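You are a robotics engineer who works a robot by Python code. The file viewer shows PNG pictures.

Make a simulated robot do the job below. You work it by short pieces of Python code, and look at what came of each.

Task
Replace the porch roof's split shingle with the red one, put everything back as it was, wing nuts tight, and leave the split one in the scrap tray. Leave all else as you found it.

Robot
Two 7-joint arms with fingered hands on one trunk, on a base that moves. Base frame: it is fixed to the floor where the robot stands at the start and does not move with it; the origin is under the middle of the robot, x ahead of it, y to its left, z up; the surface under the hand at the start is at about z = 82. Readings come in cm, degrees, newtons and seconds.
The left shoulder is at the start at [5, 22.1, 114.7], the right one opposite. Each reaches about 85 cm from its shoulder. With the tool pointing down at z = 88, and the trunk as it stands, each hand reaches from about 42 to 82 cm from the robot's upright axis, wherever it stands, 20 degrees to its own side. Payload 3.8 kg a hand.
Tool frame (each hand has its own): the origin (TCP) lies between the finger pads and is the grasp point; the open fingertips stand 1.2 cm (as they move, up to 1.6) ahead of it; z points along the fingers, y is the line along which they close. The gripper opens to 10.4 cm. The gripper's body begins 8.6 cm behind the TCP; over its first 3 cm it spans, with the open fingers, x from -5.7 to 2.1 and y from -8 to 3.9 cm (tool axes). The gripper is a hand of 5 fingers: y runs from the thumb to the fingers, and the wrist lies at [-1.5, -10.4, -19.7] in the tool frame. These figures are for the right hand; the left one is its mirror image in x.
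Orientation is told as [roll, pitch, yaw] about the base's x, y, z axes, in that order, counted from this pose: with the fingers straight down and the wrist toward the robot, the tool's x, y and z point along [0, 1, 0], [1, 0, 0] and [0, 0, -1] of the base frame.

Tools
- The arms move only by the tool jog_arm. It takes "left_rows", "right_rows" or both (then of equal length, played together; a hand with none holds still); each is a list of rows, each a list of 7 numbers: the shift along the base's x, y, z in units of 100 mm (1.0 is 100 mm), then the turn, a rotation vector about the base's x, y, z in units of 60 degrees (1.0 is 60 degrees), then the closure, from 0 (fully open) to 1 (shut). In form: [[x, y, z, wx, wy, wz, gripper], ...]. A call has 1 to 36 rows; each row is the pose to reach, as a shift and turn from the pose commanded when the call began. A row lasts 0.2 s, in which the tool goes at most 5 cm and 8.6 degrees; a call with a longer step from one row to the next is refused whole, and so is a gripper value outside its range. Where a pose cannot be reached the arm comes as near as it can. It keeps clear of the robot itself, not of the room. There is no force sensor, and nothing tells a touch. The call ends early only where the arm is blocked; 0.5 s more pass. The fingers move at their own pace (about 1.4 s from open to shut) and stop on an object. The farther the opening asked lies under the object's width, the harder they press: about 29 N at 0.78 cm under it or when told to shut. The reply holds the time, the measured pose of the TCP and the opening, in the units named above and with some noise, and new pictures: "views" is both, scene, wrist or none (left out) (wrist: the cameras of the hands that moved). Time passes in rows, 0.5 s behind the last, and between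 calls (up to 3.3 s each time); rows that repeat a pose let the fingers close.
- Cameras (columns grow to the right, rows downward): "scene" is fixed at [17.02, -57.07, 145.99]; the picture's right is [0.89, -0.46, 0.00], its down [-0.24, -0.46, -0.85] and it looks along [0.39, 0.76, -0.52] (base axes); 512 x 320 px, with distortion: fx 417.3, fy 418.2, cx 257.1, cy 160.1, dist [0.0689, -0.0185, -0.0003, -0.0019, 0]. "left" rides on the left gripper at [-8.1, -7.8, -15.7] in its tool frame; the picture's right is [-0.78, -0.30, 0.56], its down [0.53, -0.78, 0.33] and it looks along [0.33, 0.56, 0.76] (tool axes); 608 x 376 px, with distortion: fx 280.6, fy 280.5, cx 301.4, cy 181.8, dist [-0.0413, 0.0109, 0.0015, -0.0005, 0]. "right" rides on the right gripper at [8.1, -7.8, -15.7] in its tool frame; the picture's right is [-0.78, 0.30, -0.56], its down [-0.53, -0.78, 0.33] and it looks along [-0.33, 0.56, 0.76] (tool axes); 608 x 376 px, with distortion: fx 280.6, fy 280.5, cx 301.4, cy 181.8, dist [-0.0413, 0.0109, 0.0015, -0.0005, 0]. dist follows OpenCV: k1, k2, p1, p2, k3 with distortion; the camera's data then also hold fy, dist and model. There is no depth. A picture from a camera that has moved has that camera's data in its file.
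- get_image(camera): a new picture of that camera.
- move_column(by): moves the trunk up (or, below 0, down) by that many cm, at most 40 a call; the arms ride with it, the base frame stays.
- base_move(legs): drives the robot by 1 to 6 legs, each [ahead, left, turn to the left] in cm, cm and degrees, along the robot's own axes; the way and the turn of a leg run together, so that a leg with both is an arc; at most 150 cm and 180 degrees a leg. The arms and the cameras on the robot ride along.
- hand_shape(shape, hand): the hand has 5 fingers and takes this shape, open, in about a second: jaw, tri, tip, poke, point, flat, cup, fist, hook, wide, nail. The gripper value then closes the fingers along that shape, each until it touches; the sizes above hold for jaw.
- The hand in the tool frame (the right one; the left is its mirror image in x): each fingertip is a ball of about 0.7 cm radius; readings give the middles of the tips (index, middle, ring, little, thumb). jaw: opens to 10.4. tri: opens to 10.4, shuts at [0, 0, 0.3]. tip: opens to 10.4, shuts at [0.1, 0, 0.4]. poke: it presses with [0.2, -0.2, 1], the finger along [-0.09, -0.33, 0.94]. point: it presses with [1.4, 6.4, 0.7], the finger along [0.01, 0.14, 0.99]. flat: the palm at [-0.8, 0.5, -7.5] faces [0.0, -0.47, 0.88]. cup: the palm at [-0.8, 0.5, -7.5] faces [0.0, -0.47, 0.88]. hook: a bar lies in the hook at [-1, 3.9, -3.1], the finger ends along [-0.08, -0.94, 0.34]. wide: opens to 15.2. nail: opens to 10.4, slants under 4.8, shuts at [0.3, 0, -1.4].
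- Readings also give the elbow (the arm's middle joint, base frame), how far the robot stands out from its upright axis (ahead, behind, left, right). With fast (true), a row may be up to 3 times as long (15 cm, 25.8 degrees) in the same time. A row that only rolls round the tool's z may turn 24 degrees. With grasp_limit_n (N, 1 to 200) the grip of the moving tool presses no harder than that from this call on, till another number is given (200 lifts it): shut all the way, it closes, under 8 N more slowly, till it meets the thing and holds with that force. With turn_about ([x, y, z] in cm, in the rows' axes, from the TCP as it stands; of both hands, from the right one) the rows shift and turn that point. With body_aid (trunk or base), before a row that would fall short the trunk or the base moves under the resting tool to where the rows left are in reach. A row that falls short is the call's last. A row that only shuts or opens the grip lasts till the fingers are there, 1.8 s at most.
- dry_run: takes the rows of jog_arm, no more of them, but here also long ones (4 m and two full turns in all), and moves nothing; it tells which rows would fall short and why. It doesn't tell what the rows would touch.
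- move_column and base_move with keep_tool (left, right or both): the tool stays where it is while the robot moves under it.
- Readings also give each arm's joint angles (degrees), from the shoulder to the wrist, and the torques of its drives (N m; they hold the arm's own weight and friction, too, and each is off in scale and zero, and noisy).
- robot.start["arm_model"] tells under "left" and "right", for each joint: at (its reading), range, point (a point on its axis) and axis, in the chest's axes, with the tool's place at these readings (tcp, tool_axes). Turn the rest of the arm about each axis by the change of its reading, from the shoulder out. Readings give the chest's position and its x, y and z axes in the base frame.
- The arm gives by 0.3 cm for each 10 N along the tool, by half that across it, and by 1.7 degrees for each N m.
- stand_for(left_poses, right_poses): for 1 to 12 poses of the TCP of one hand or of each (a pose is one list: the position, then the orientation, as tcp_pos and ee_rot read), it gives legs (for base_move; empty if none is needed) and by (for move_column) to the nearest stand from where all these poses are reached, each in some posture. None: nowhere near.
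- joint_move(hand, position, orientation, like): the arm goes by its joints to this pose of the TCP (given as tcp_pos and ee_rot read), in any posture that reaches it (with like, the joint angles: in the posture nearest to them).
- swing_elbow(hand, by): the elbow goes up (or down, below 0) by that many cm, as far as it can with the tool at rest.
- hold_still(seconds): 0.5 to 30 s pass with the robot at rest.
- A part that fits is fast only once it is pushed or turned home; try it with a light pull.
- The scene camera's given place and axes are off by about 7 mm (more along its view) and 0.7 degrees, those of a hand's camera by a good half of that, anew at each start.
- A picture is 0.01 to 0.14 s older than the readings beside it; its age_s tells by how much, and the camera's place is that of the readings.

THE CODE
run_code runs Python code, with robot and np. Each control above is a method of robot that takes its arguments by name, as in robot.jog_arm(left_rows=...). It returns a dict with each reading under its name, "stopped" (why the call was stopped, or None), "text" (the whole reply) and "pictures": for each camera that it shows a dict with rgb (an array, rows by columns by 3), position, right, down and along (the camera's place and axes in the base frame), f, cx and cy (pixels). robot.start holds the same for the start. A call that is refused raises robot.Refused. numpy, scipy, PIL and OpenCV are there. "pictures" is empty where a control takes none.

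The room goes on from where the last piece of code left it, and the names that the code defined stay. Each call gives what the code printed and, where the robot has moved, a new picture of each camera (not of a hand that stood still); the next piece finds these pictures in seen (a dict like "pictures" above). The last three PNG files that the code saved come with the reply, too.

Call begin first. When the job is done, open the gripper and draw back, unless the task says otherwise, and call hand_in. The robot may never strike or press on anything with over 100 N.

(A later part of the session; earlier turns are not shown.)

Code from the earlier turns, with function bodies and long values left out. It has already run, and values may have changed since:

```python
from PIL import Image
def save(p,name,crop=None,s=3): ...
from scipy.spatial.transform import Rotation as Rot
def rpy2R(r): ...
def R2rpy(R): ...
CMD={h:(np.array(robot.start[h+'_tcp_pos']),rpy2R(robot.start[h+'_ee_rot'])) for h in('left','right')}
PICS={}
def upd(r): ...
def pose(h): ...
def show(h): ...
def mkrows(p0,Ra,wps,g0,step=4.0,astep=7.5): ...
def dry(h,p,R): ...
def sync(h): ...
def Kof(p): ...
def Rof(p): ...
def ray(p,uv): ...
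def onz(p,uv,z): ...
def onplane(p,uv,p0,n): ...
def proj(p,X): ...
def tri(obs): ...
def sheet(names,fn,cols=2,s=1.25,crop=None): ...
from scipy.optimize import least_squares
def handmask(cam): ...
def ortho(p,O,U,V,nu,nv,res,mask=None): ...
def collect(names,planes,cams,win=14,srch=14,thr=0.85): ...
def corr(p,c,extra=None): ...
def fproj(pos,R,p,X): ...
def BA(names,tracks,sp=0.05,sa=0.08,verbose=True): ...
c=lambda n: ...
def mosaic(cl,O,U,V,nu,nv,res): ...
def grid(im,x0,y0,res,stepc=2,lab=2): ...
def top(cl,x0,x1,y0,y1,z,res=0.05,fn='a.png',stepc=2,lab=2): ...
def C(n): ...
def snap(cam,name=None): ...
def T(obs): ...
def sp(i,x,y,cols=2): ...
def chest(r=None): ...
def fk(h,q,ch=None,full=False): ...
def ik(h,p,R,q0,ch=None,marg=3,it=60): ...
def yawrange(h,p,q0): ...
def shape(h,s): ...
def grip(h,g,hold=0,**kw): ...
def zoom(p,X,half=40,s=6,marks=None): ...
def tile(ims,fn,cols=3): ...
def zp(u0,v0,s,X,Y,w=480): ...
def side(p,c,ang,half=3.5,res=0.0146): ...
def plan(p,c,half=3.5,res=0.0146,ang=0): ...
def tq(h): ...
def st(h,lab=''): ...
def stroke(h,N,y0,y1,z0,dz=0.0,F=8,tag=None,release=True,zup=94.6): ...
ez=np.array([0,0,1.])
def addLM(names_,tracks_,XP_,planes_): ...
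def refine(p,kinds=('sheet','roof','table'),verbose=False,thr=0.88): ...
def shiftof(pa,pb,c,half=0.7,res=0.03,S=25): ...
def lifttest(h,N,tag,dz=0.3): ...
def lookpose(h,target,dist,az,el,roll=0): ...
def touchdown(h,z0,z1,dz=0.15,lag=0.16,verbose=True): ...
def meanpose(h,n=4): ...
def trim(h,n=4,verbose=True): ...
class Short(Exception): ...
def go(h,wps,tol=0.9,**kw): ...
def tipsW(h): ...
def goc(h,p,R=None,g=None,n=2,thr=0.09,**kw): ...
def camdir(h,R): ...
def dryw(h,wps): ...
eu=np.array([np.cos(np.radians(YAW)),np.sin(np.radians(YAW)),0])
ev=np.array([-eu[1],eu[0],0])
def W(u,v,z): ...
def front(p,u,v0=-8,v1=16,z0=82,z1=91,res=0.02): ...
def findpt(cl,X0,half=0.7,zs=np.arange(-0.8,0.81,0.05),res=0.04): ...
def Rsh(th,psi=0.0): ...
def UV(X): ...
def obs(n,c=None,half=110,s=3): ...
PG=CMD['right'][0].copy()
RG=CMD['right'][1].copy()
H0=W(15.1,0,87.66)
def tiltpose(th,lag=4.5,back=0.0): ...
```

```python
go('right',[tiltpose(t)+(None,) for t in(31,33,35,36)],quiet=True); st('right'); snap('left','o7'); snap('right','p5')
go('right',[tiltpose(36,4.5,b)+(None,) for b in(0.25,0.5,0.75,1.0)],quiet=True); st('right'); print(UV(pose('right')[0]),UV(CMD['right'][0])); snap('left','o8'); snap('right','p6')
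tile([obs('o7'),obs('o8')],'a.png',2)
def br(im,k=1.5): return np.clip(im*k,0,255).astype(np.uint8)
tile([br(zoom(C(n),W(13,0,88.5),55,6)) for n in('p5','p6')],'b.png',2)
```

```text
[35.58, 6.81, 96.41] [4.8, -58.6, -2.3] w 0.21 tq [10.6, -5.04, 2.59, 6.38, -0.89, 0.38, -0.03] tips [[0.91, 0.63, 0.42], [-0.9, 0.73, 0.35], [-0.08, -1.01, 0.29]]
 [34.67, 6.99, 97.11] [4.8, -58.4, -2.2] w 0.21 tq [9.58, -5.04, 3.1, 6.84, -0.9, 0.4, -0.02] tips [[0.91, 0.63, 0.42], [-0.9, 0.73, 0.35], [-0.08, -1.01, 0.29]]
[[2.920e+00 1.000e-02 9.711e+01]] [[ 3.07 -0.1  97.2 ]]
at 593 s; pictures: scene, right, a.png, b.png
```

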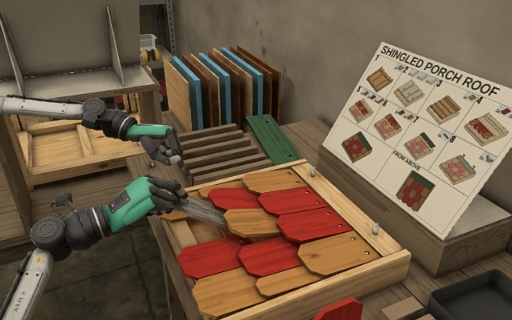

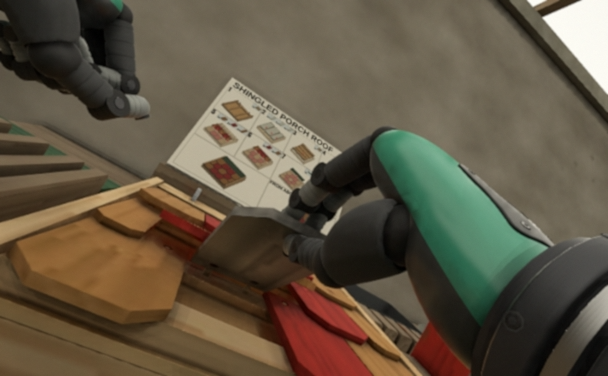

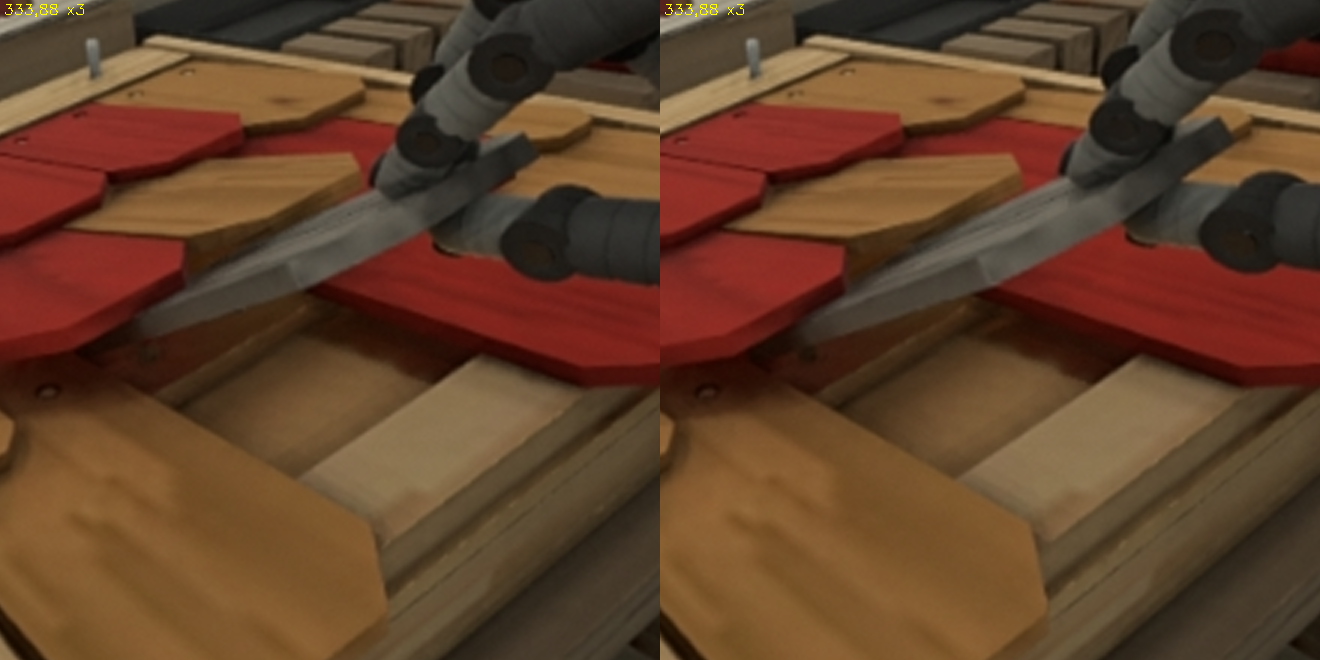

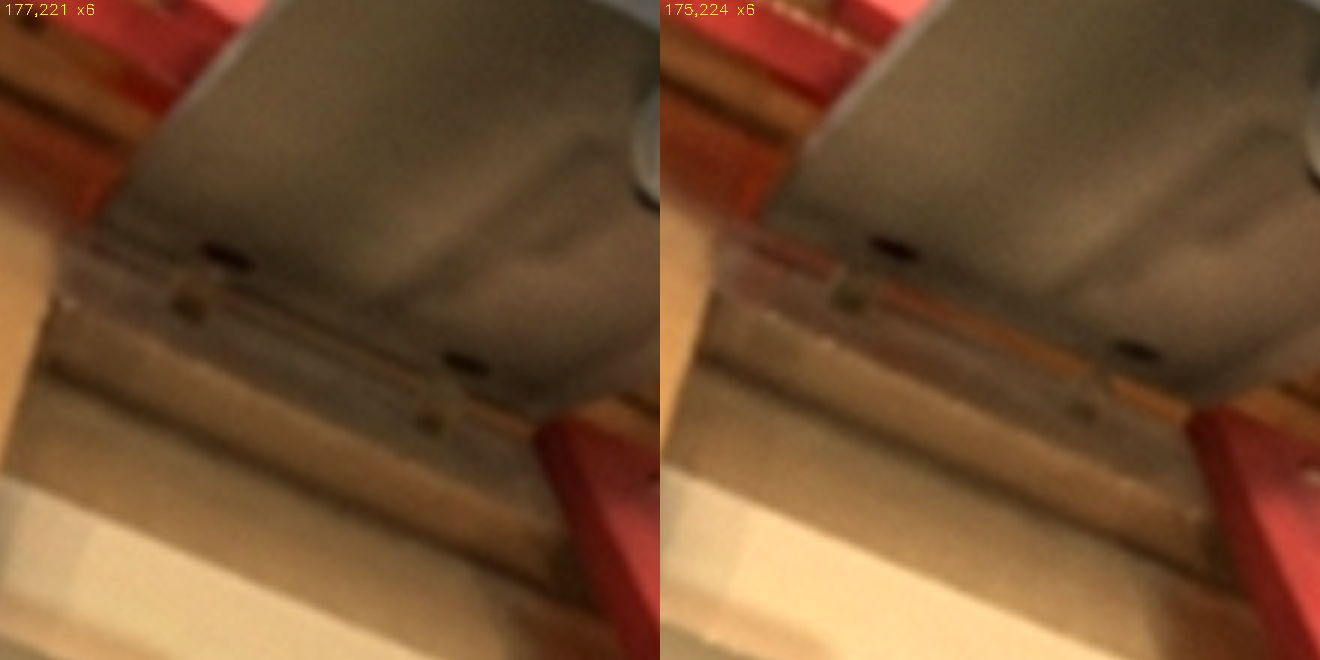

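```python
def hp(u,z,th,lag=4.5,v=0.0):
    p,R=tiltpose(th,lag); return (p-H0+W(u,v,z),R,None)
go('right',[hp(14.0,88.5,36),hp(13.7,88.7,36),hp(13.3,88.85,34),hp(12.9,88.9,32),hp(12.5,88.9,30)],quiet=True); st('right'); snap('left','o9'); snap('right','p7')
go('right',[hp(12.3,88.8,27),hp(12.1,88.7,24),hp(12,88.6,21),hp(11.9,88.5,18),hp(11.8,88.4,15),hp(11.8,88.3,12)],quiet=True); st('right'); snap('left','o10'); snap('right','p8')
tile([obs('o9'),obs('o10')],'a.png',2)
tile([br(zoom(C(n),W(13,0,88.5),55,6)) for n in('p7','p8')],'b.png',2)
```

```text
[32.08, 7.02, 96.51] [5.1, -64.5, -2.4] w 0.16 tq [9.67, -4.91, 3.1, 6.15, -1.08, 0.17, 0.02] tips [[1.09, 0.58, 0.35], [-0.9, 0.73, 0.35], [0.09, -1.03, 0.33]]
 [29.59, 7.01, 91.78] [5.6, -82.8, -2.9] w 0.17 tq [9.76, -4.48, 3.52, 6.31, -0.8, -0.39, -0.05] tips [[1.07, 0.52, 0.28], [-0.9, 0.73, 0.35], [0.09, -1.03, 0.33]]
at 596 s; pictures: scene, right, a.png, b.png
```

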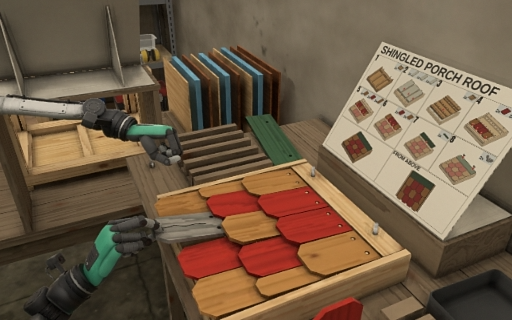

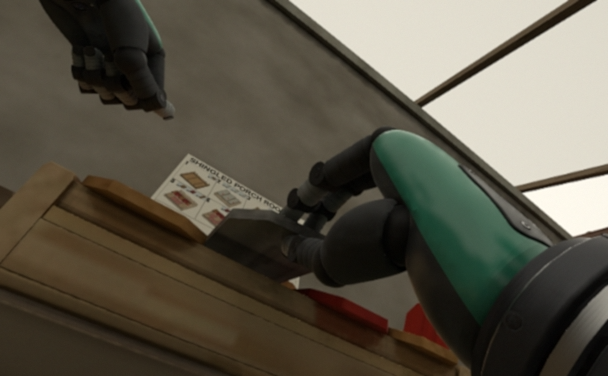

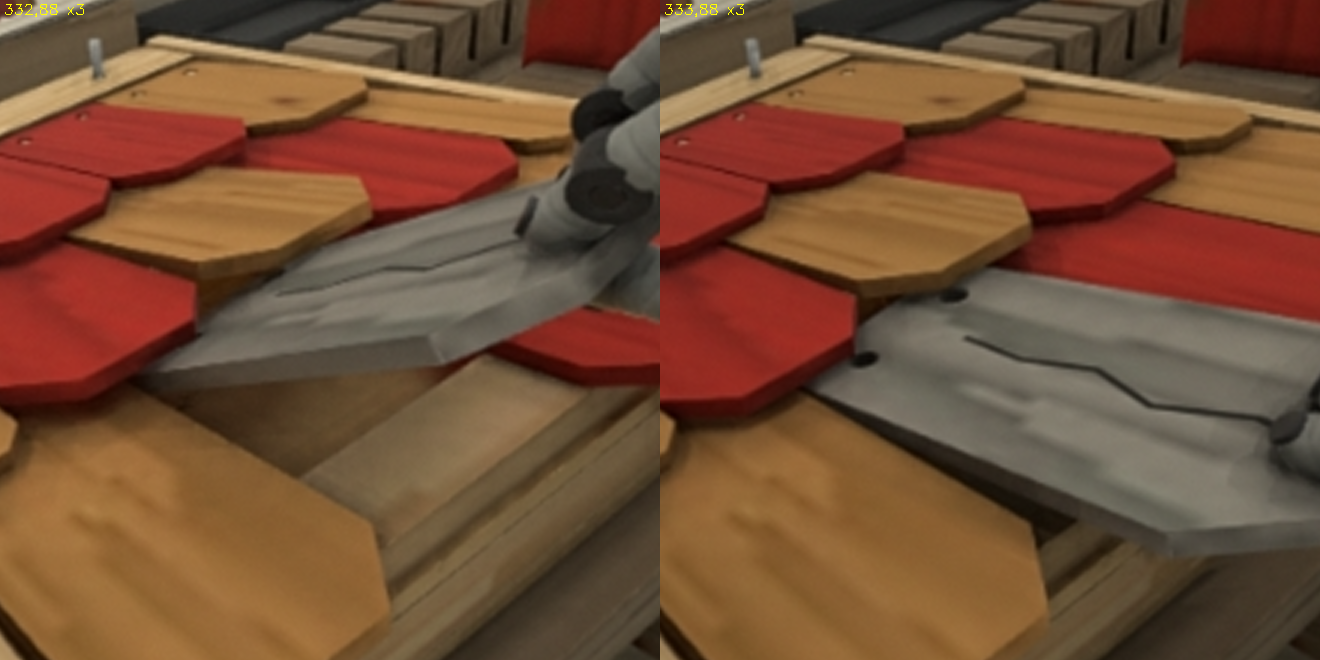

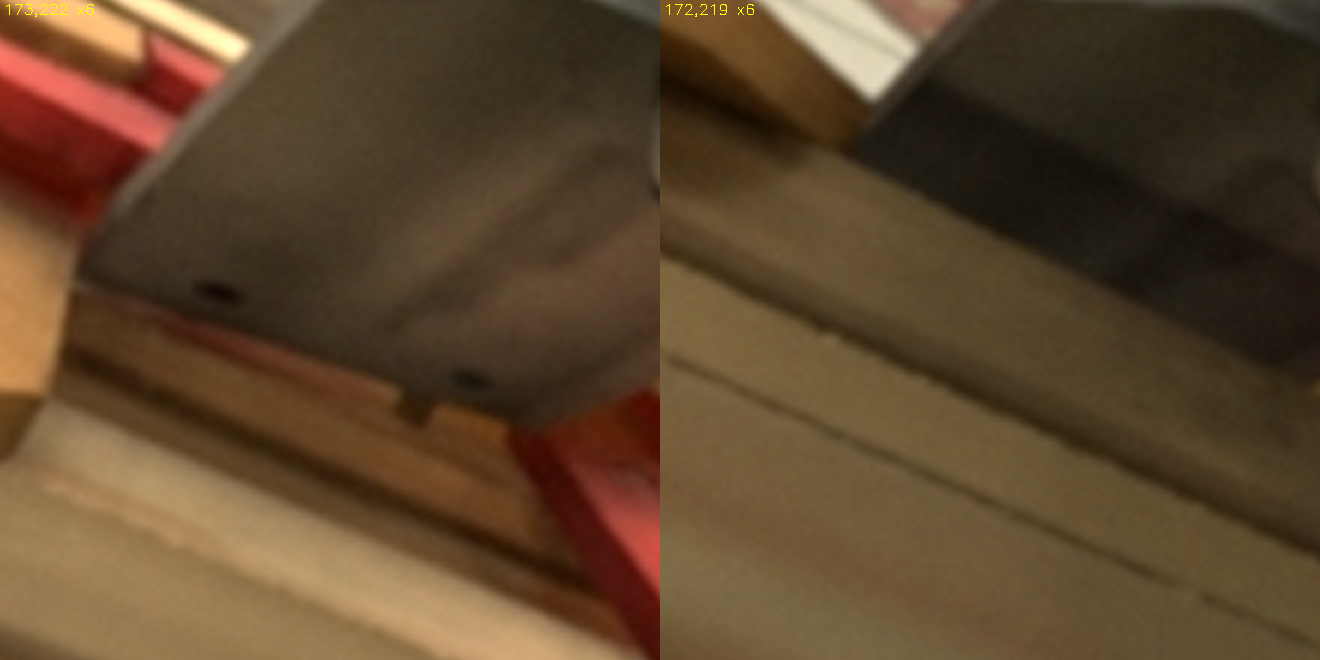

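```python
go('right',[hp(11.7,88.2,10,3),hp(11.7,88.1,8,2),hp(11.7,88.0,6,1),hp(11.7,87.95,4.6,0)],quiet=True); st('right'); snap('left','o11')
grip('right',0.8,hold=1); snap('left','o12'); snap('right','p9')
tile([obs('o11',W(4,0,90)),obs('o12',W(4,0,90))],'a.png',2)
top(refine('o12'),24,56,-8,20,89.4,0.035,'b.png',1,2);
```

```text
[29.13, 7.21, 89.61] [4.2, -85.3, -1.5] w 0.11 tq [9.36, -4.68, 3.51, 5.59, -0.61, -0.32, -0.1] tips [[0.91, 0.54, 0.27], [-0.79, 0.52, 0.33], [0.09, -1.03, 0.33]]
at 599 s; pictures: scene, right, a.png, b.png
```

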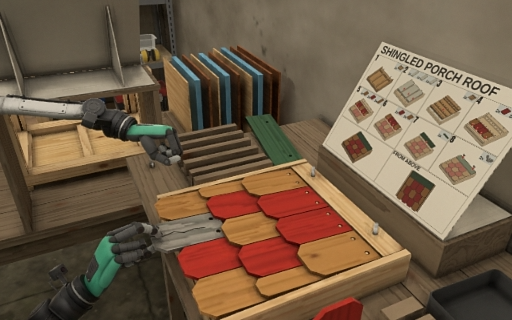

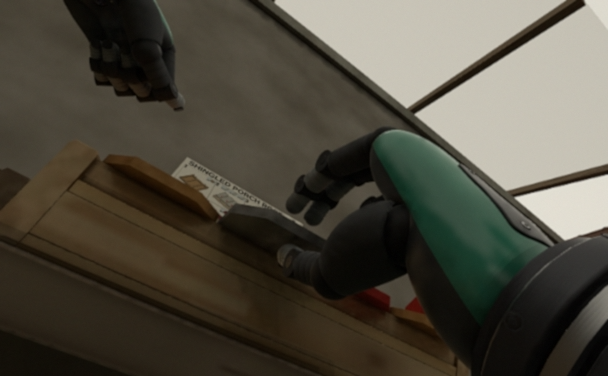

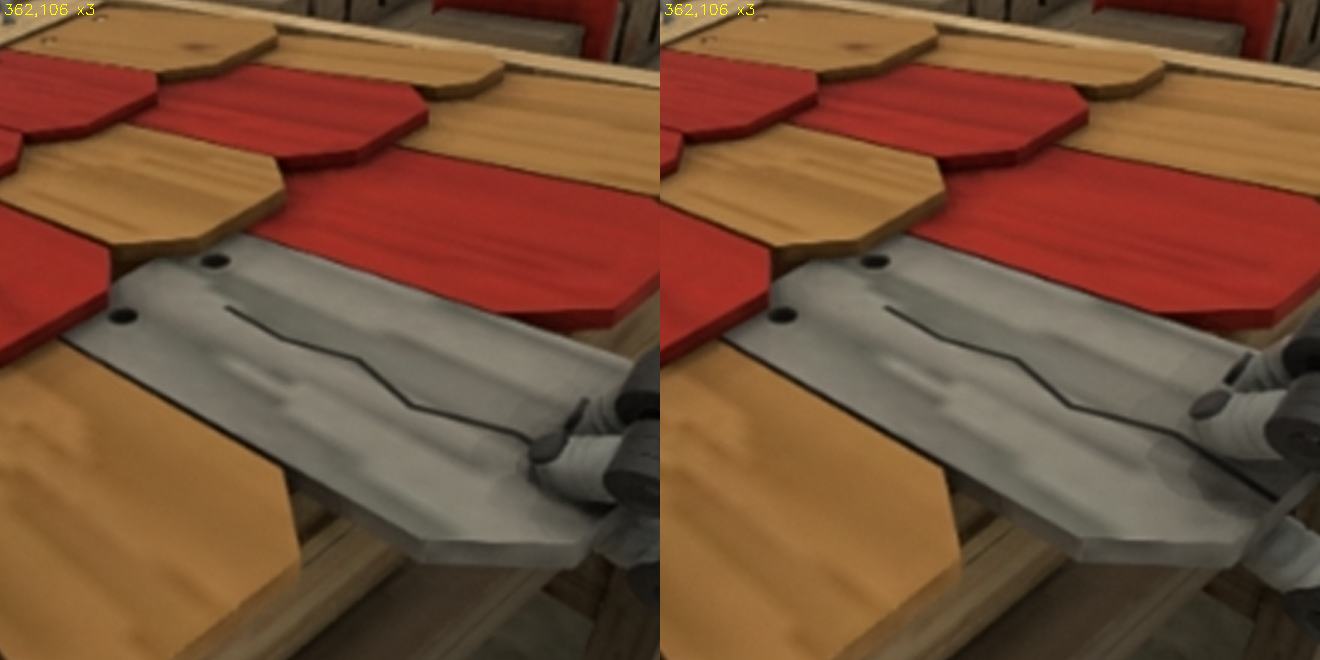

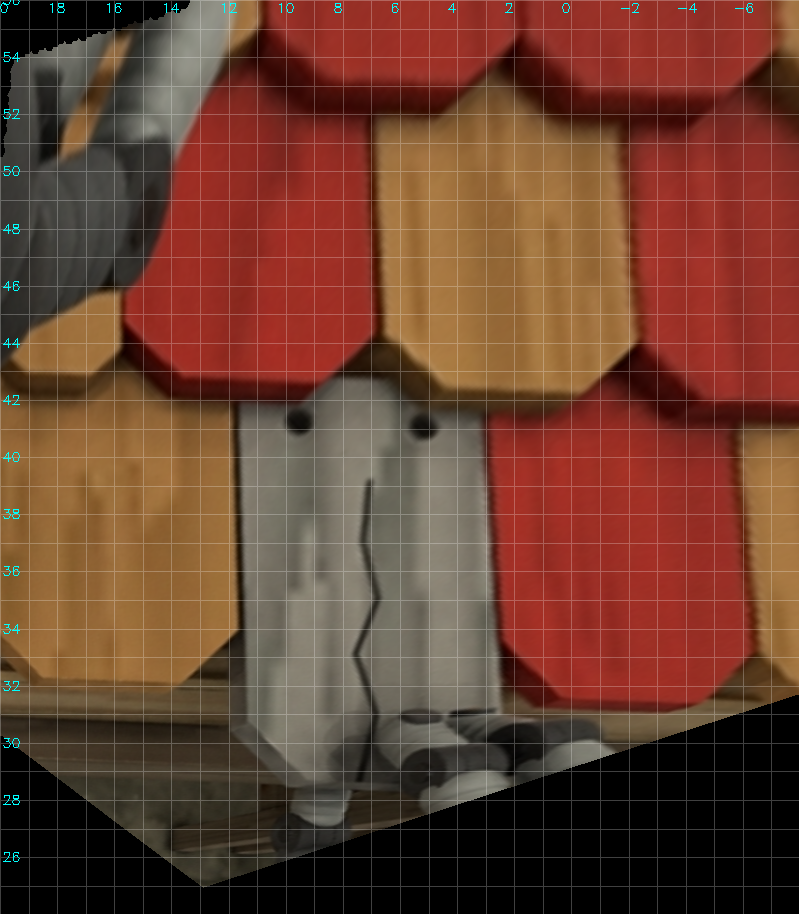

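```python
cp,cR=chest(); print(cp)
def Rdir(phi,th,thumb_below=True):
    z=np.array([np.cos(np.radians(th))*np.cos(np.radians(phi)),np.cos(np.radians(th))*np.sin(np.radians(phi)),-np.sin(np.radians(th))])
    up=ez-z*(ez@z);up/=np.linalg.norm(up);y=up if thumb_below else -up
    return np.array([np.cross(y,z),y,z]).T
TRAY=np.array([77.6,-38,82.6])
seeds=[[90,40,-90,90,60,-70,50],[30,20,-40,90,-60,-40,60],[60,60,-60,60,100,-40,-40],[40,10,0,70,-90,-60,100],[40,10,0,70,90,-60,-100]]
for bx,by in((5,0),(5,-20),(5,-40)):
  ch=(np.array([bx+0.8,by,cp[2]]),cR)
  for phi,th,tb in((85,40,True),(70,40,True),(-75,40,True),(85,28,False),(-95,28,False),(-75,28,False),(70,28,False),(-4,45,True)):
    R=Rdir(phi,th,tb);hd=np.array([np.cos(np.radians(phi)),np.sin(np.radians(phi)),0])
    head=TRAY+hd*(9 if abs(phi)>45 else 7.3);P=head-R[:,2]*11.4+[0,0,0.4]
    b=min((ik('right',P,R,s,ch) for s in seeds),key=lambda t:t[1])
    if b[1]<0.3:
        pts=fk('right',b[0],ch,True)[2];print(bx,by,phi,th,tb,P.round(),b[0].round(),'wrist',pts[5].round(),'elbow',pts[3].round(),'cam',(P+R@[8.1,-7.8,-15.7]).round())
```

```text
[-2.3280e+01  5.0000e-02  1.1652e+02]
5 0 -4 45 True [ 77. -38.  91.] [ 36.  44. -26.  79.  -4. -17.  54.] wrist [ 55. -38.  98.] elbow [ 23. -41.  98.] cam [ 61. -29.  97.]
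5 -20 -4 45 True [ 77. -38.  91.] [ 38.  23. -33.  86. -26. -38.  60.] wrist [ 55. -38.  98.] elbow [ 26. -52.  94.] cam [ 61. -29.  97.]
5 -40 -4 45 True [ 77. -38.  91.] [ 51.   1. -51.  67. -41. -52.  75.] wrist [ 55. -38.  98.] elbow [ 31. -60.  96.] cam [ 61. -29.  97.]
at 599 s; pictures: none, as the robot has not moved
```

```python
seeds+= [[60,30,-60,70,-150,-60,0],[60,30,-60,70,150,60,0],[60,30,-60,70,0,60,-150],[60,30,-60,70,0,-60,-150],[60,30,-60,70,0,-60,150]]
for bx,by,hd_ in((9,0,0),(9,10,0),(6,8,-20)):
  Rz=Rot.from_euler('z',hd_,degrees=True).as_matrix()
  ch=(np.array([bx+0.8,by,cp[2]]),Rz@cR)
  for phi,th,tb in((-65,42,True),(-65,50,True),(-80,50,True),(-65,28,False),(-65,38,False),(-50,28,False)):
    R=Rdir(phi,th,tb);hd=np.array([np.cos(np.radians(phi)),np.sin(np.radians(phi)),0])
    head=TRAY+hd*7.5+[0,-2,0];P=head-R[:,2]*11.4+[0,0,0.4]
    b=min((ik('right',P,R,s,ch) for s in seeds),key=lambda t:t[1])
    pts=fk('right',b[0],ch,True)[2];print(bx,by,hd_,phi,th,tb,round(b[1],1),P.round(),b[0].round(),'wrist',pts[5].round(),'elbow',pts[3].round(),'cam',(P+R@[8.1,-7.8,-15.7]).round())
cl=[C(n) for n in ['q3','q4','q5','r1']]
a=top(cl,64,92,-56,-20,86.4,0.05,None);b=top(cl,64,92,-56,-20,82.6,0.05,None)
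Image.fromarray(br(np.hstack([a,b]),1.8)).save('a.png')
```

```text
9 0 0 -65 42 True 0.0 [ 77. -39.  91.] [ 45.   2.  -7.  60. -76. -71.  80.] wrist [ 67. -20.  96.] elbow [ 34. -23.  95.] cam [ 77. -20.  95.]
9 0 0 -65 50 True 0.0 [ 78. -40.  92.] [  53.  -19.   32.   62.   78.   52. -111.] wrist [ 68. -22. 100.] elbow [ 36. -14.  98.] cam [ 78. -22.  99.]
9 0 0 -80 50 True 0.0 [ 78. -40.  92.] [ 71.  13. -54.  35. -24. -94.  96.] wrist [ 73. -20. 100.] elbow [ 41. -26. 105.] cam [ 83. -23.  99.]
9 0 0 -65 28 False 0.0 [ 77. -38.  88.] [  94.   26. -104.   44.   73.  -75.  -91.] wrist [ 73. -26. 107.] elbow [ 41. -32. 114.] cam [ 65. -32. 103.]
9 0 0 -65 38 False 0.0 [ 77. -39.  90.] [  94.   23.  -97.   29.   81.  -79. -106.] wrist [ 74. -30. 110.] elbow [ 42. -31. 114.] cam [ 66. -35. 106.]
9 0 0 -50 28 False 0.0 [ 76. -38.  88.] [  86.   38.  -87.   62.   59.  -76. -102.] wrist [ 69. -27. 107.] elbow [ 38. -38. 111.] cam [ 63. -35. 103.]
9 10 0 -65 42 True 0.0 [ 77. -39.  91.] [ 60. -18.  56.  58.  43.  34. -91.] wrist [ 67. -20.  96.] elbow [ 37.  -6. 100.] cam [ 77. -20.  95.]
9 10 0 -65 50 True 0.0 [ 78. -40.  92.] [ 74.  41. -77.  59.  -2. -80.  99.] wrist [ 68. -22. 100.] elbow [ 36. -29. 107.] cam [ 78. -22.  99.]
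9 10 0 -80 50 True 0.0 [ 78. -40.  92.] [ 72.  -5.  52.  30.  54.  61. -91.] wrist [ 73. -20. 100.] elbow [ 41. -12. 105.] cam [ 83. -23.  99.]
9 10 0 -65 28 False 0.0 [ 77. -38.  88.] [  88.   31.  -89.   34.   64.  -73. -107.] wrist [ 73. -26. 107.] elbow [ 40. -24. 112.] cam [ 65. -32. 103.]
9 10 0 -65 38 False 1.2 [ 77. -39.  90.] [  80.   23.  -29.   25.   21.  -85. -125.] wrist [ 73. -29. 111.] elbow [ 41. -22. 110.] cam [ 66. -35. 106.]
9 10 0 -50 28 False 0.0 [ 76. -38.  88.] [ 60.  10.  15.  53. 161.  84.  31.] wrist [ 69. -27. 107.] elbow [ 38. -18. 101.] cam [ 63. -35. 103.]
6 8 -20 -65 42 True 4.4 [ 77. -39.  91.] [ 76.  -1. -76.  25. 159.  68. -78.] wrist [ 62. -20.  98.] elbow [ 30. -21. 106.] cam [ 77. -20.  95.]
6 8 -20 -65 50 True 4.2 [ 78. -40.  92.] [ 76.   1. -63.  28. 158.  64. -88.] wrist [ 62. -22. 101.] elbow [ 30. -22. 107.] cam [ 78. -22.  99.]
6 8 -20 -80 50 True 7.7 [ 78. -40.  92.] [ 67. -14.   4.  30. -86. -62.  86.] wrist [ 62. -22. 102.] elbow [ 30. -17. 104.] cam [ 83. -23.  99.]
6 8 -20 -65 28 False 7.8 [ 77. -38.  88.] [  76.   -7.  -15.   25.  -10.  -76. -122.] wrist [ 63. -25. 107.] elbow [ 31. -20. 108.] cam [ 65. -32. 103.]
6 8 -20 -65 38 False 8.4 [ 77. -39.  90.] [  92.    9.  -95.   30.   77.  -65. -113.] wrist [ 62. -28. 109.] elbow [ 30. -26. 113.] cam [ 66. -35. 106.]
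6 8 -20 -50 28 False 4.9 [ 76. -38.  88.] [  78.    2.  -46.   28.   22.  -70. -131.] wrist [ 63. -26. 106.] elbow [ 30. -23. 108.] cam [ 63. -35. 103.]
at 599 s; pictures: a.png
```

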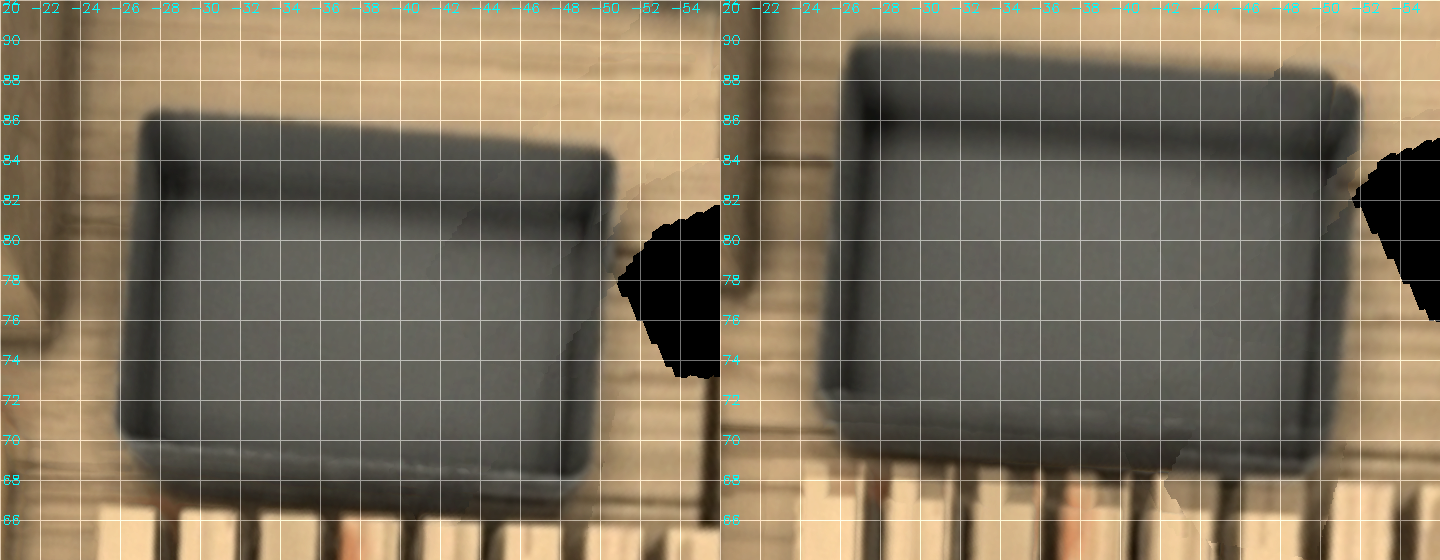

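```python
go('right',(W(0.1,-0.1,89.35),Rsh(4.4,5),None),step=0.8,quiet=True); st('right')
grip('right',1.0,hold=2,grasp_limit_n=22); st('right','shut'); snap('left','o13')
p=CMD['right'][0].copy()
go('right',(p-eu*2.6+[0,0,0.35],None,None),step=0.5,quiet=True); st('right'); snap('left','o14')
tile([obs('o13',W(4,0,90)),obs('o14',W(4,0,90))],'a.png',2)
```

```text
[31.79, 7.08, 89.17] [8.5, -85.5, -5.9] w 2.16 tq [9.94, -4.37, 3.54, 5.65, -0.64, -0.46, -0.04] tips [[0.86, 1.69, 0.42], [-0.97, 1.81, 0.36], [-0.01, -1.76, 0.33]]
shut [31.81, 7.1, 89.21] [5.0, -85.9, -2.3] w 0.24 tq [10.13, -4.13, 3.2, 5.06, -0.62, -0.53, -0.01] tips [[0.56, 0.71, 0.43], [-0.74, 0.77, 0.41], [0.13, -0.94, 0.18]]
 [29.18, 7.14, 89.66] [4.5, -85.9, -1.7] w 0.29 tq [8.47, -4.05, 3.43, 6.12, -0.74, -0.47, -0.03] tips [[0.56, 0.71, 0.43], [-0.97, 0.69, 0.48], [-0.06, -1.02, 0.24]]
at 604 s; pictures: scene, right, a.png
```

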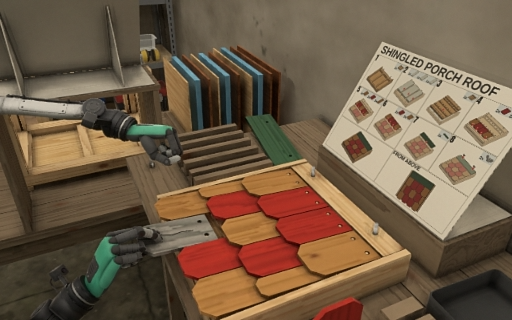

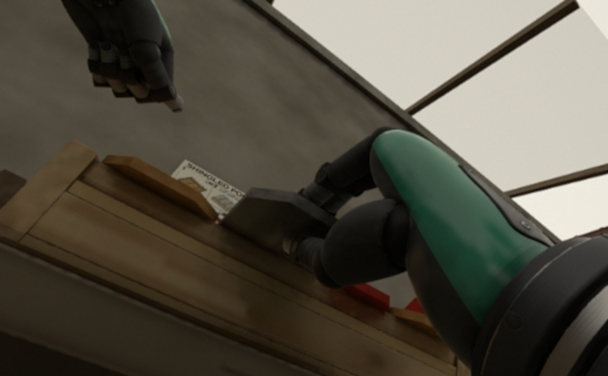

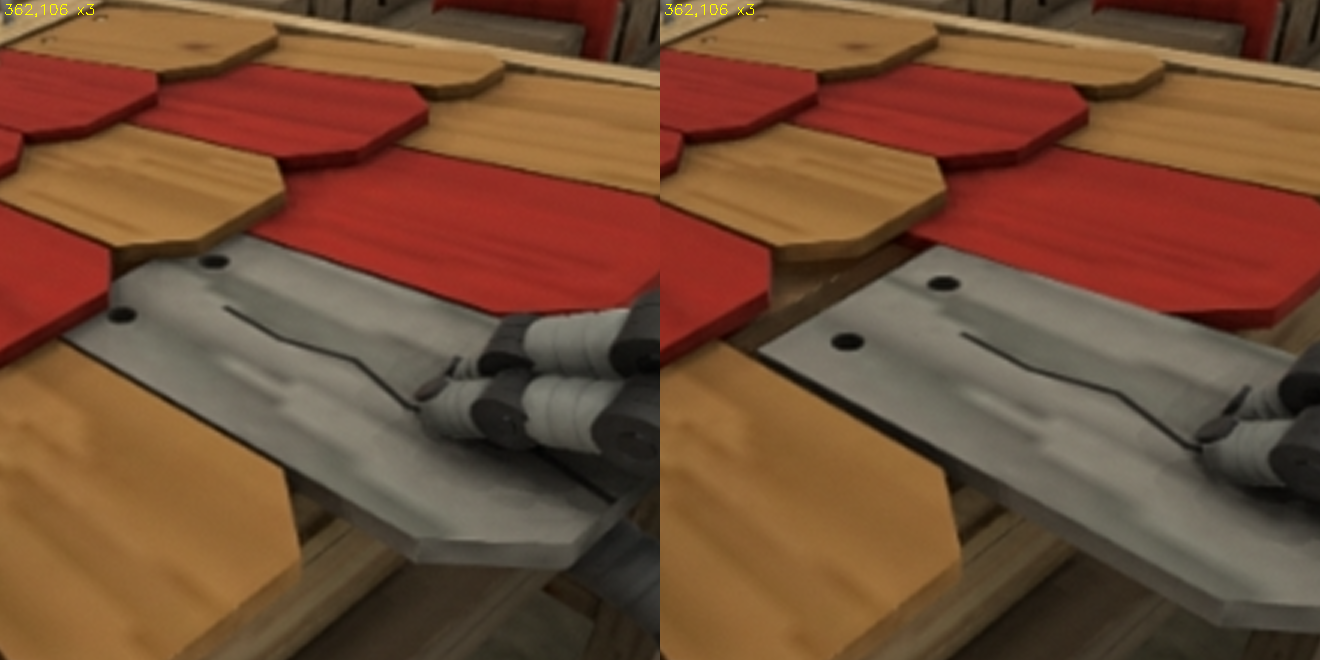

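```python
wps=[(W(-2.5,0,93),Rsh(6,5),None),([33,4,99],Rsh(22,8),None),([37,-4,107],Rsh(52,8),None),([40,-12,111],rpy2R([0,-12,0]),None)]
t=dryw('right',wps);print(t)
if t.startswith('every'):
    go('right',wps[0],step=1,quiet=True); snap('right','p10')
    go('right',wps[1:],step=2,astep=5); st('right'); snap('left','o15'); snap('right','p11')
save(PICS['o15'],'a.png',(330,130,608,376),4)
```

```text
every row is in reach
right t 609.0 [39.92, -11.99, 110.84] [0.1, -11.9, 0.3] w 0.14 q [68.0, 12.2, -25.4, 92.2, 16.3, -97.6, 25.5] elb [7.24, -26.86, 104.68]
   err [-0.08  0.01 -0.16] [0.1 0.1 0.3]
 [39.92, -11.99, 110.84] [0.1, -11.9, 0.3] w 0.14 tq [14.8, -0.75, 3.88, 4.2, -0.48, 0.96, -0.02] tips [[0.95, 0.71, 0.41], [-1.07, 0.8, 0.44], [-0.1, -0.86, 0.26]]
at 609 s; pictures: scene, right, a.png
```

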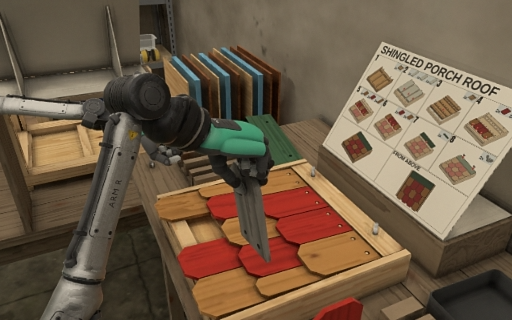

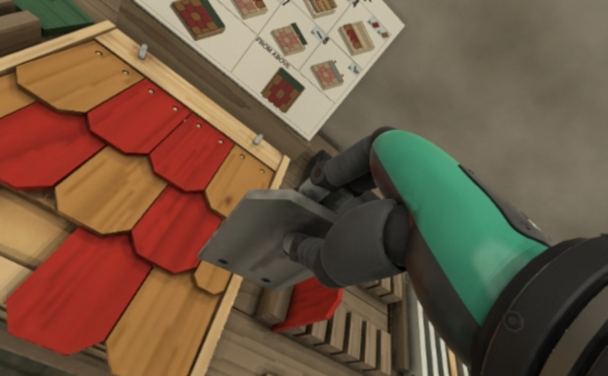

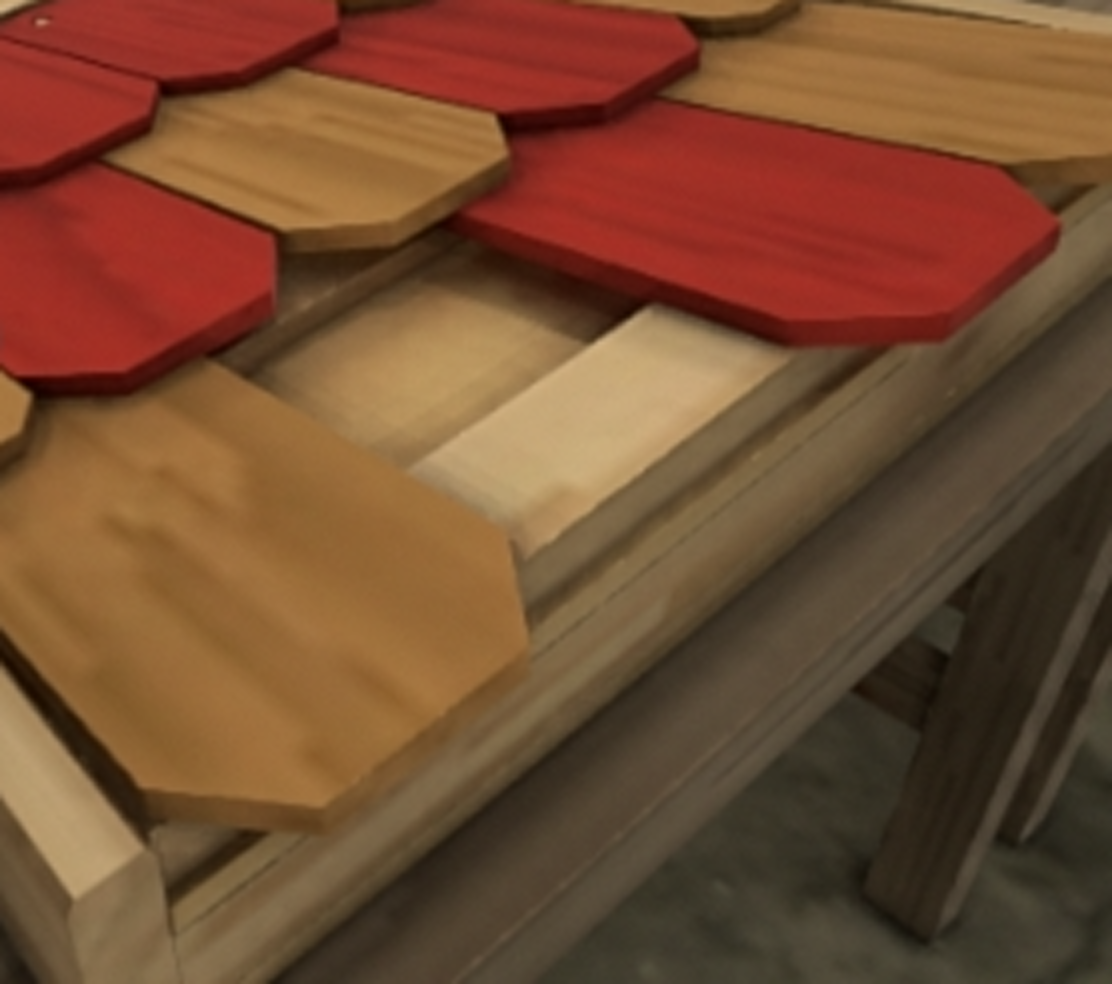

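```python
go('left',[([36,22,104],None,None),([26,26,108],rpy2R([0,-10,0]),None)],quiet=True)
r=upd(robot.base_move(legs=[[16,0,0]]));sync('left');sync('right');print(r['robot x, y, heading'],r['stopped'])
go('right',([46,-16,113],rpy2R([0,0,20]),None),quiet=True,step=3,astep=6)
r=upd(robot.base_move(legs=[[16.5,0,0]]));sync('left');sync('right');print(r['robot x, y, heading'],r['stopped']);st('right')
TRAY=np.array([77.4,-38.2,82.6])
wps=[([68,-34,112],rpy2R([0,0,60]),None),([76,-40,105],Rdir(-70,75,False),None),([76.5,-39,97],Rdir(-75,45,False),None),([77,-37,89],Rdir(-75,28,False),None)]
print(dryw('right',wps))
snap('right','p12')
```

```text
[-7.96, 0.28, -0.1] None
[8.26, -0.36, -0.2] None
 [62.82, -15.97, 113.04] [0.0, 0.2, 20.2] w 0.1 tq [14.8, 1.51, 4.35, 2.37, -0.07, 0.64, 0.05] tips [[1.14, 0.53, 0.27], [-0.77, 0.75, 0.38], [-0.01, -1.02, 0.3]]
right hand would fall short: row 6, 7, 8, 9, 10, 11, 12, 13, 14 (row 6: the arm is stretched; short by 0.9 cm and 4.0 degrees; the last pose is in reach with the trunk moved by -15.0 cm; with body_aid the robot looks for a place from which the rows are in reach)
at 617 s; pictures: scene, right, left
```

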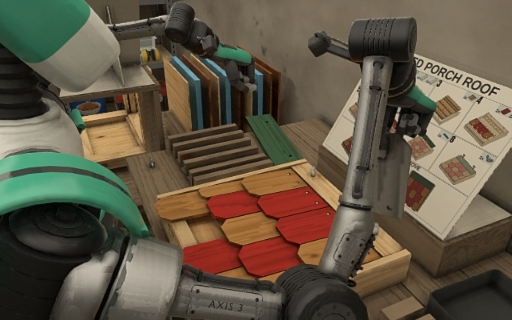

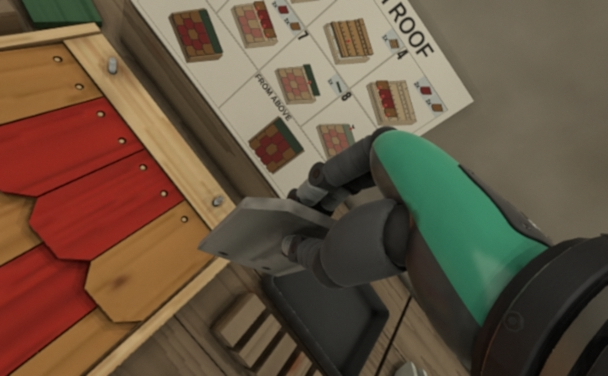

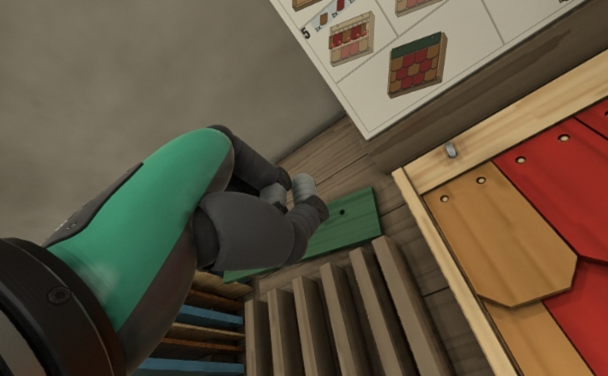

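```python
wps=[([62,-36,110],rpy2R([0,0,55]),None),([63,-39,104],Rdir(-65,75,False),None),([67,-38,98],Rdir(-65,42,False),None),([75.5,-35.5,93],Rdir(-70,28,False),None)]
t=dryw('right',wps+[([76,-36,88],Rdir(-70,24,False),None)]);print(t)
if t.startswith('every'):
    go('right',wps,step=3,astep=7); st('right'); snap('right','p13'); snap('scene','p13s')
    p,R=pose('right'); hd=[p+R@[x,0,z] for x in(-4.35,4.35) for z in(11.8,-1.2)];print(np.round(hd,1))
    tile([br(zoom(C('p13'),p+R[:,2]*6,130,3,hd),1.2)],'a.png',1)
```

```text
every row is in reach
right t 623.4 [75.51, -35.61, 93.02] [-0.5, 62.0, 109.6] w 0.12 q [90.0, 25.2, -83.2, 45.4, 57.8, -88.1, -89.1] elb [40.6, -31.93, 113.06]
   err [ 0.01 -0.11  0.02] [ 0.1 -0.2  0. ]
 [75.51, -35.61, 93.02] [-0.5, 62.0, 109.6] w 0.12 tq [18.13, 0.23, 5.42, 0.12, -0.41, 0.0, -0.08] tips [[1.13, 0.64, 0.44], [-0.89, 0.67, 0.46], [0.24, -1.1, 0.33]]
[[ 83.2 -43.9  87.5]
 [ 79.2 -33.1  93.6]
 [ 75.  -46.9  87.5]
 [ 71.1 -36.1  93.6]]
at 623 s; pictures: scene, right, a.png
```

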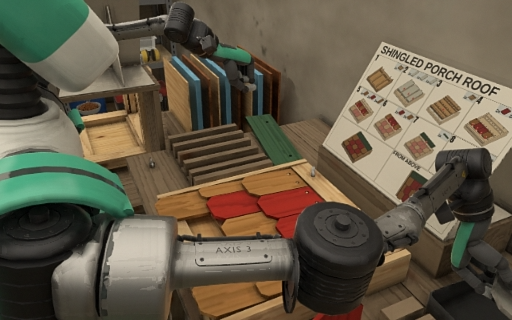

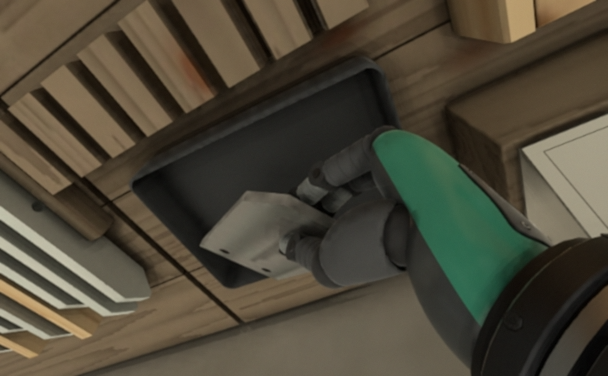

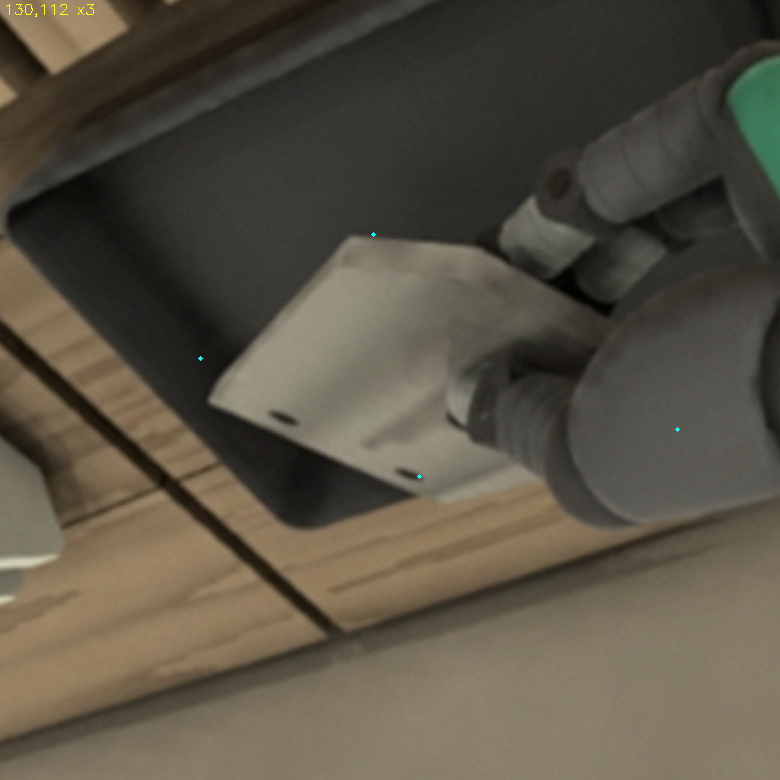

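```python
# shingle model in tool-like axes: x across, y toward fingers, z toward the head; origin mid-plane at the tail end
def SM(w,s,f): return np.array([w,0.4*f,s],float)   # s from tail (0) to head (15), f=-1 thumb face
def fitsh(obs,p0,R0_,prior=(1.0,12.0)):
    def f(x):
        R=Rot.from_rotvec(np.radians(x[3:])).as_matrix()@R0_;o=p0+x[:3]
        return np.r_[np.concatenate([(proj(c,o+R@m)[0]-uv)/0.5 for c,m,uv in obs]),x[:3]/prior[0],x[3:]/prior[1]]
    s=least_squares(f,np.zeros(6));x=s.x
    return p0+x[:3],Rot.from_rotvec(np.radians(x[3:])).as_matrix()@R0_,(f(x)[:-6]*0.5).round(1)
Z=lambda X,Y:np.array([130+(X-1)/3,112+(Y-1)/3])
c=C('p13');p,R=pose('right')
ob=[(c,SM(4.35,15,-1),Z(209,402)),(c,SM(-4.35,15,-1),Z(441,502)),(c,SM(2.22,13.2,-1),Z(284,418)),(c,SM(-2.22,13.2,-1),Z(409,473)),(c,SM(4.35,2,-1),Z(340,265)),(c,SM(4.35,2,1),Z(350,236)),(c,SM(2.35,0,1),Z(476,245))]
o,Rs,res=fitsh(ob,p-R[:,2]*3.2,R);print(res)
oT=R.T@(o-p);RT=R.T@Rs;print('tail in tool',oT.round(2),np.degrees(Rot.from_matrix(RT).as_rotvec()).round(1))
OUT=[SM(4.35,15,0),SM(-4.35,15,0),SM(-4.35,2,0),SM(-2.35,0,0),SM(2.35,0,0),SM(4.35,2,0)]
def corners(p,R): return np.array([p+R@(oT+RT@m) for m in OUT]).round(1)
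print(corners(p,R))
for P,ph,th in(([76,-35.3,88],-78,28),([76,-35.3,87.2],-78,26)):
    print(corners(np.array(P),Rdir(ph,th,False)));print(dryw('right',[(P,Rdir(ph,th,False),None)]))
```

```text
[ 0.4  0.2 -0.1  0.1  0.2  0.  -0.5 -0.3 -0.9  0.6  0.6 -0.4  0.3 -0.2]
tail in tool [ 0.45 -0.11 -3.01] [ 1.  -5.6 -2.6]
[[ 76.2 -47.2  87.7]
 [ 84.1 -43.4  87.8]
 [ 78.9 -33.   93.7]
 [ 76.3 -32.3  94.5]
 [ 72.1 -34.4  94.5]
 [ 71.1 -36.8  93.6]]
[[ 75.1 -46.9  82.7]
 [ 83.3 -44.2  82.7]
 [ 79.7 -33.2  88.6]
 [ 77.3 -32.1  89.5]
 [ 72.8 -33.6  89.5]
 [ 71.4 -35.9  88.6]]
every row is in reach
[[ 75.1 -47.1  82.3]
 [ 83.4 -44.4  82.3]
 [ 79.7 -33.2  87.8]
 [ 77.2 -32.1  88.6]
 [ 72.8 -33.5  88.6]
 [ 71.4 -35.9  87.8]]
every row is in reach
at 623 s; pictures: scene
```

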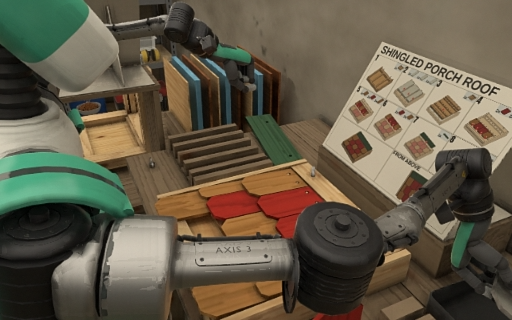

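```python
Rt=Rdir(-86,26,False);Pt=np.array([76.2,-35.9,88.05]);print(corners(Pt,Rt));print(dryw('right',[(Pt+[0,0,2],Rt,None),(Pt,Rt,None),(Pt-Rt[:,2]*5,Rt,None)]))
go('right',(Pt+[0,0,1.5],Rt,None),step=1.5,quiet=True); snap('right','p14')
go('right',(Pt,Rt,None),step=0.5,quiet=True); st('right')
grip('right',0.82,hold=1); snap('right','p15')
sheet(['p14','p15'],'a.png',2,1.3)
```

```text
[[ 73.7 -47.4  83.1]
 [ 82.3 -45.9  83.1]
 [ 80.2 -34.3  88.6]
 [ 77.9 -32.9  89.5]
 [ 73.3 -33.7  89.5]
 [ 71.6 -35.8  88.6]]
right hand would fall short: row 2, 3, 4 (row 2: the arm is stretched; short by 1.1 cm and 6.0 degrees; the last pose is in reach with the trunk moved by -5.0 cm; with body_aid the robot looks for a place from which the rows are in reach)
right t 624.6 [75.91, -35.85, 90.87] [0.0, 63.2, 100.2] w 0.13 q [89.7, 6.3, -80.0, 10.5, 53.3, -82.3, -92.9] elb [42.34, -22.28, 113.02]
   err [-0.29  0.05  1.32] [0.8 0.1 6.2]
['right hand out of reach, approached as far as the arm can: row 3 (row 3: the arm is stretched; short by 1.3 cm and 6.0 degrees)']
Traceback (most recent call last):
  File "code80", line 3, in <module>
    go('right',(Pt+[0,0,1.5],Rt,None),step=1.5,quiet=True); snap('right','p14')
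    ~~^^^^^^^^^^^^^^^^^^^^^^^^^^^^^^^^^^^^^^^^^^^^^^^^^^^^
  File "code45", line 9, in go
    print([l for l in r['text'].split('\n') if 'short' in l or 'stop' in l or 'block' in l]); sync(h); raise Short(h)
                                                                                                       ^^^^^^^^^^^^^^
Short: right
at 625 s; pictures: scene, right
```

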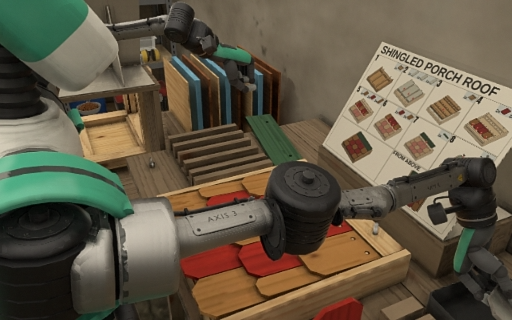

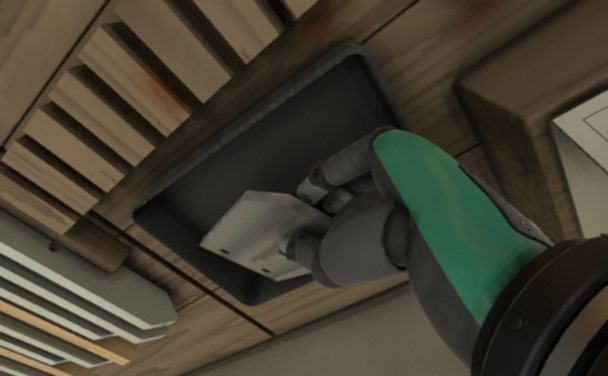

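```python
def safe(h,wps,**kw):
    if isinstance(wps,tuple): wps=[wps]
    t=dryw(h,wps)
    if not t.startswith('every'): print(t); raise Short('dry')
    return go(h,wps,**kw)
Rt=Rdir(-77,26,False);Pt=np.array([75.7,-35.5,88.05]);print(corners(Pt,Rt))
print(dryw('right',[(Pt+[0,0,2],Rt,None),(Pt,Rt,None),(Pt-Rt[:,2]*5,Rt,None)]))
safe('right',(Pt+[0,0,1.5],Rt,None),step=1.5,quiet=True); snap('right','p14')
safe('right',(Pt,Rt,None),step=0.5,quiet=True); st('right')
grip('right',0.82,hold=1); snap('right','p15')
sheet(['p14','p15'],'a.png',2,1.3)
```

```text
[[ 75.  -47.3  83.1]
 [ 83.2 -44.4  83.1]
 [ 79.4 -33.3  88.6]
 [ 76.9 -32.2  89.5]
 [ 72.4 -33.8  89.5]
 [ 71.2 -36.2  88.6]]
every row is in reach
 [75.71, -35.56, 88.08] [0.0, 63.9, 102.7] w 0.09 tq [18.66, 1.19, 2.95, 0.47, -0.46, -0.13, -0.05] tips [[0.99, 0.61, 0.38], [-0.63, 0.64, 0.47], [0.3, -1.07, 0.2]]
at 628 s; pictures: scene, right, a.png
```

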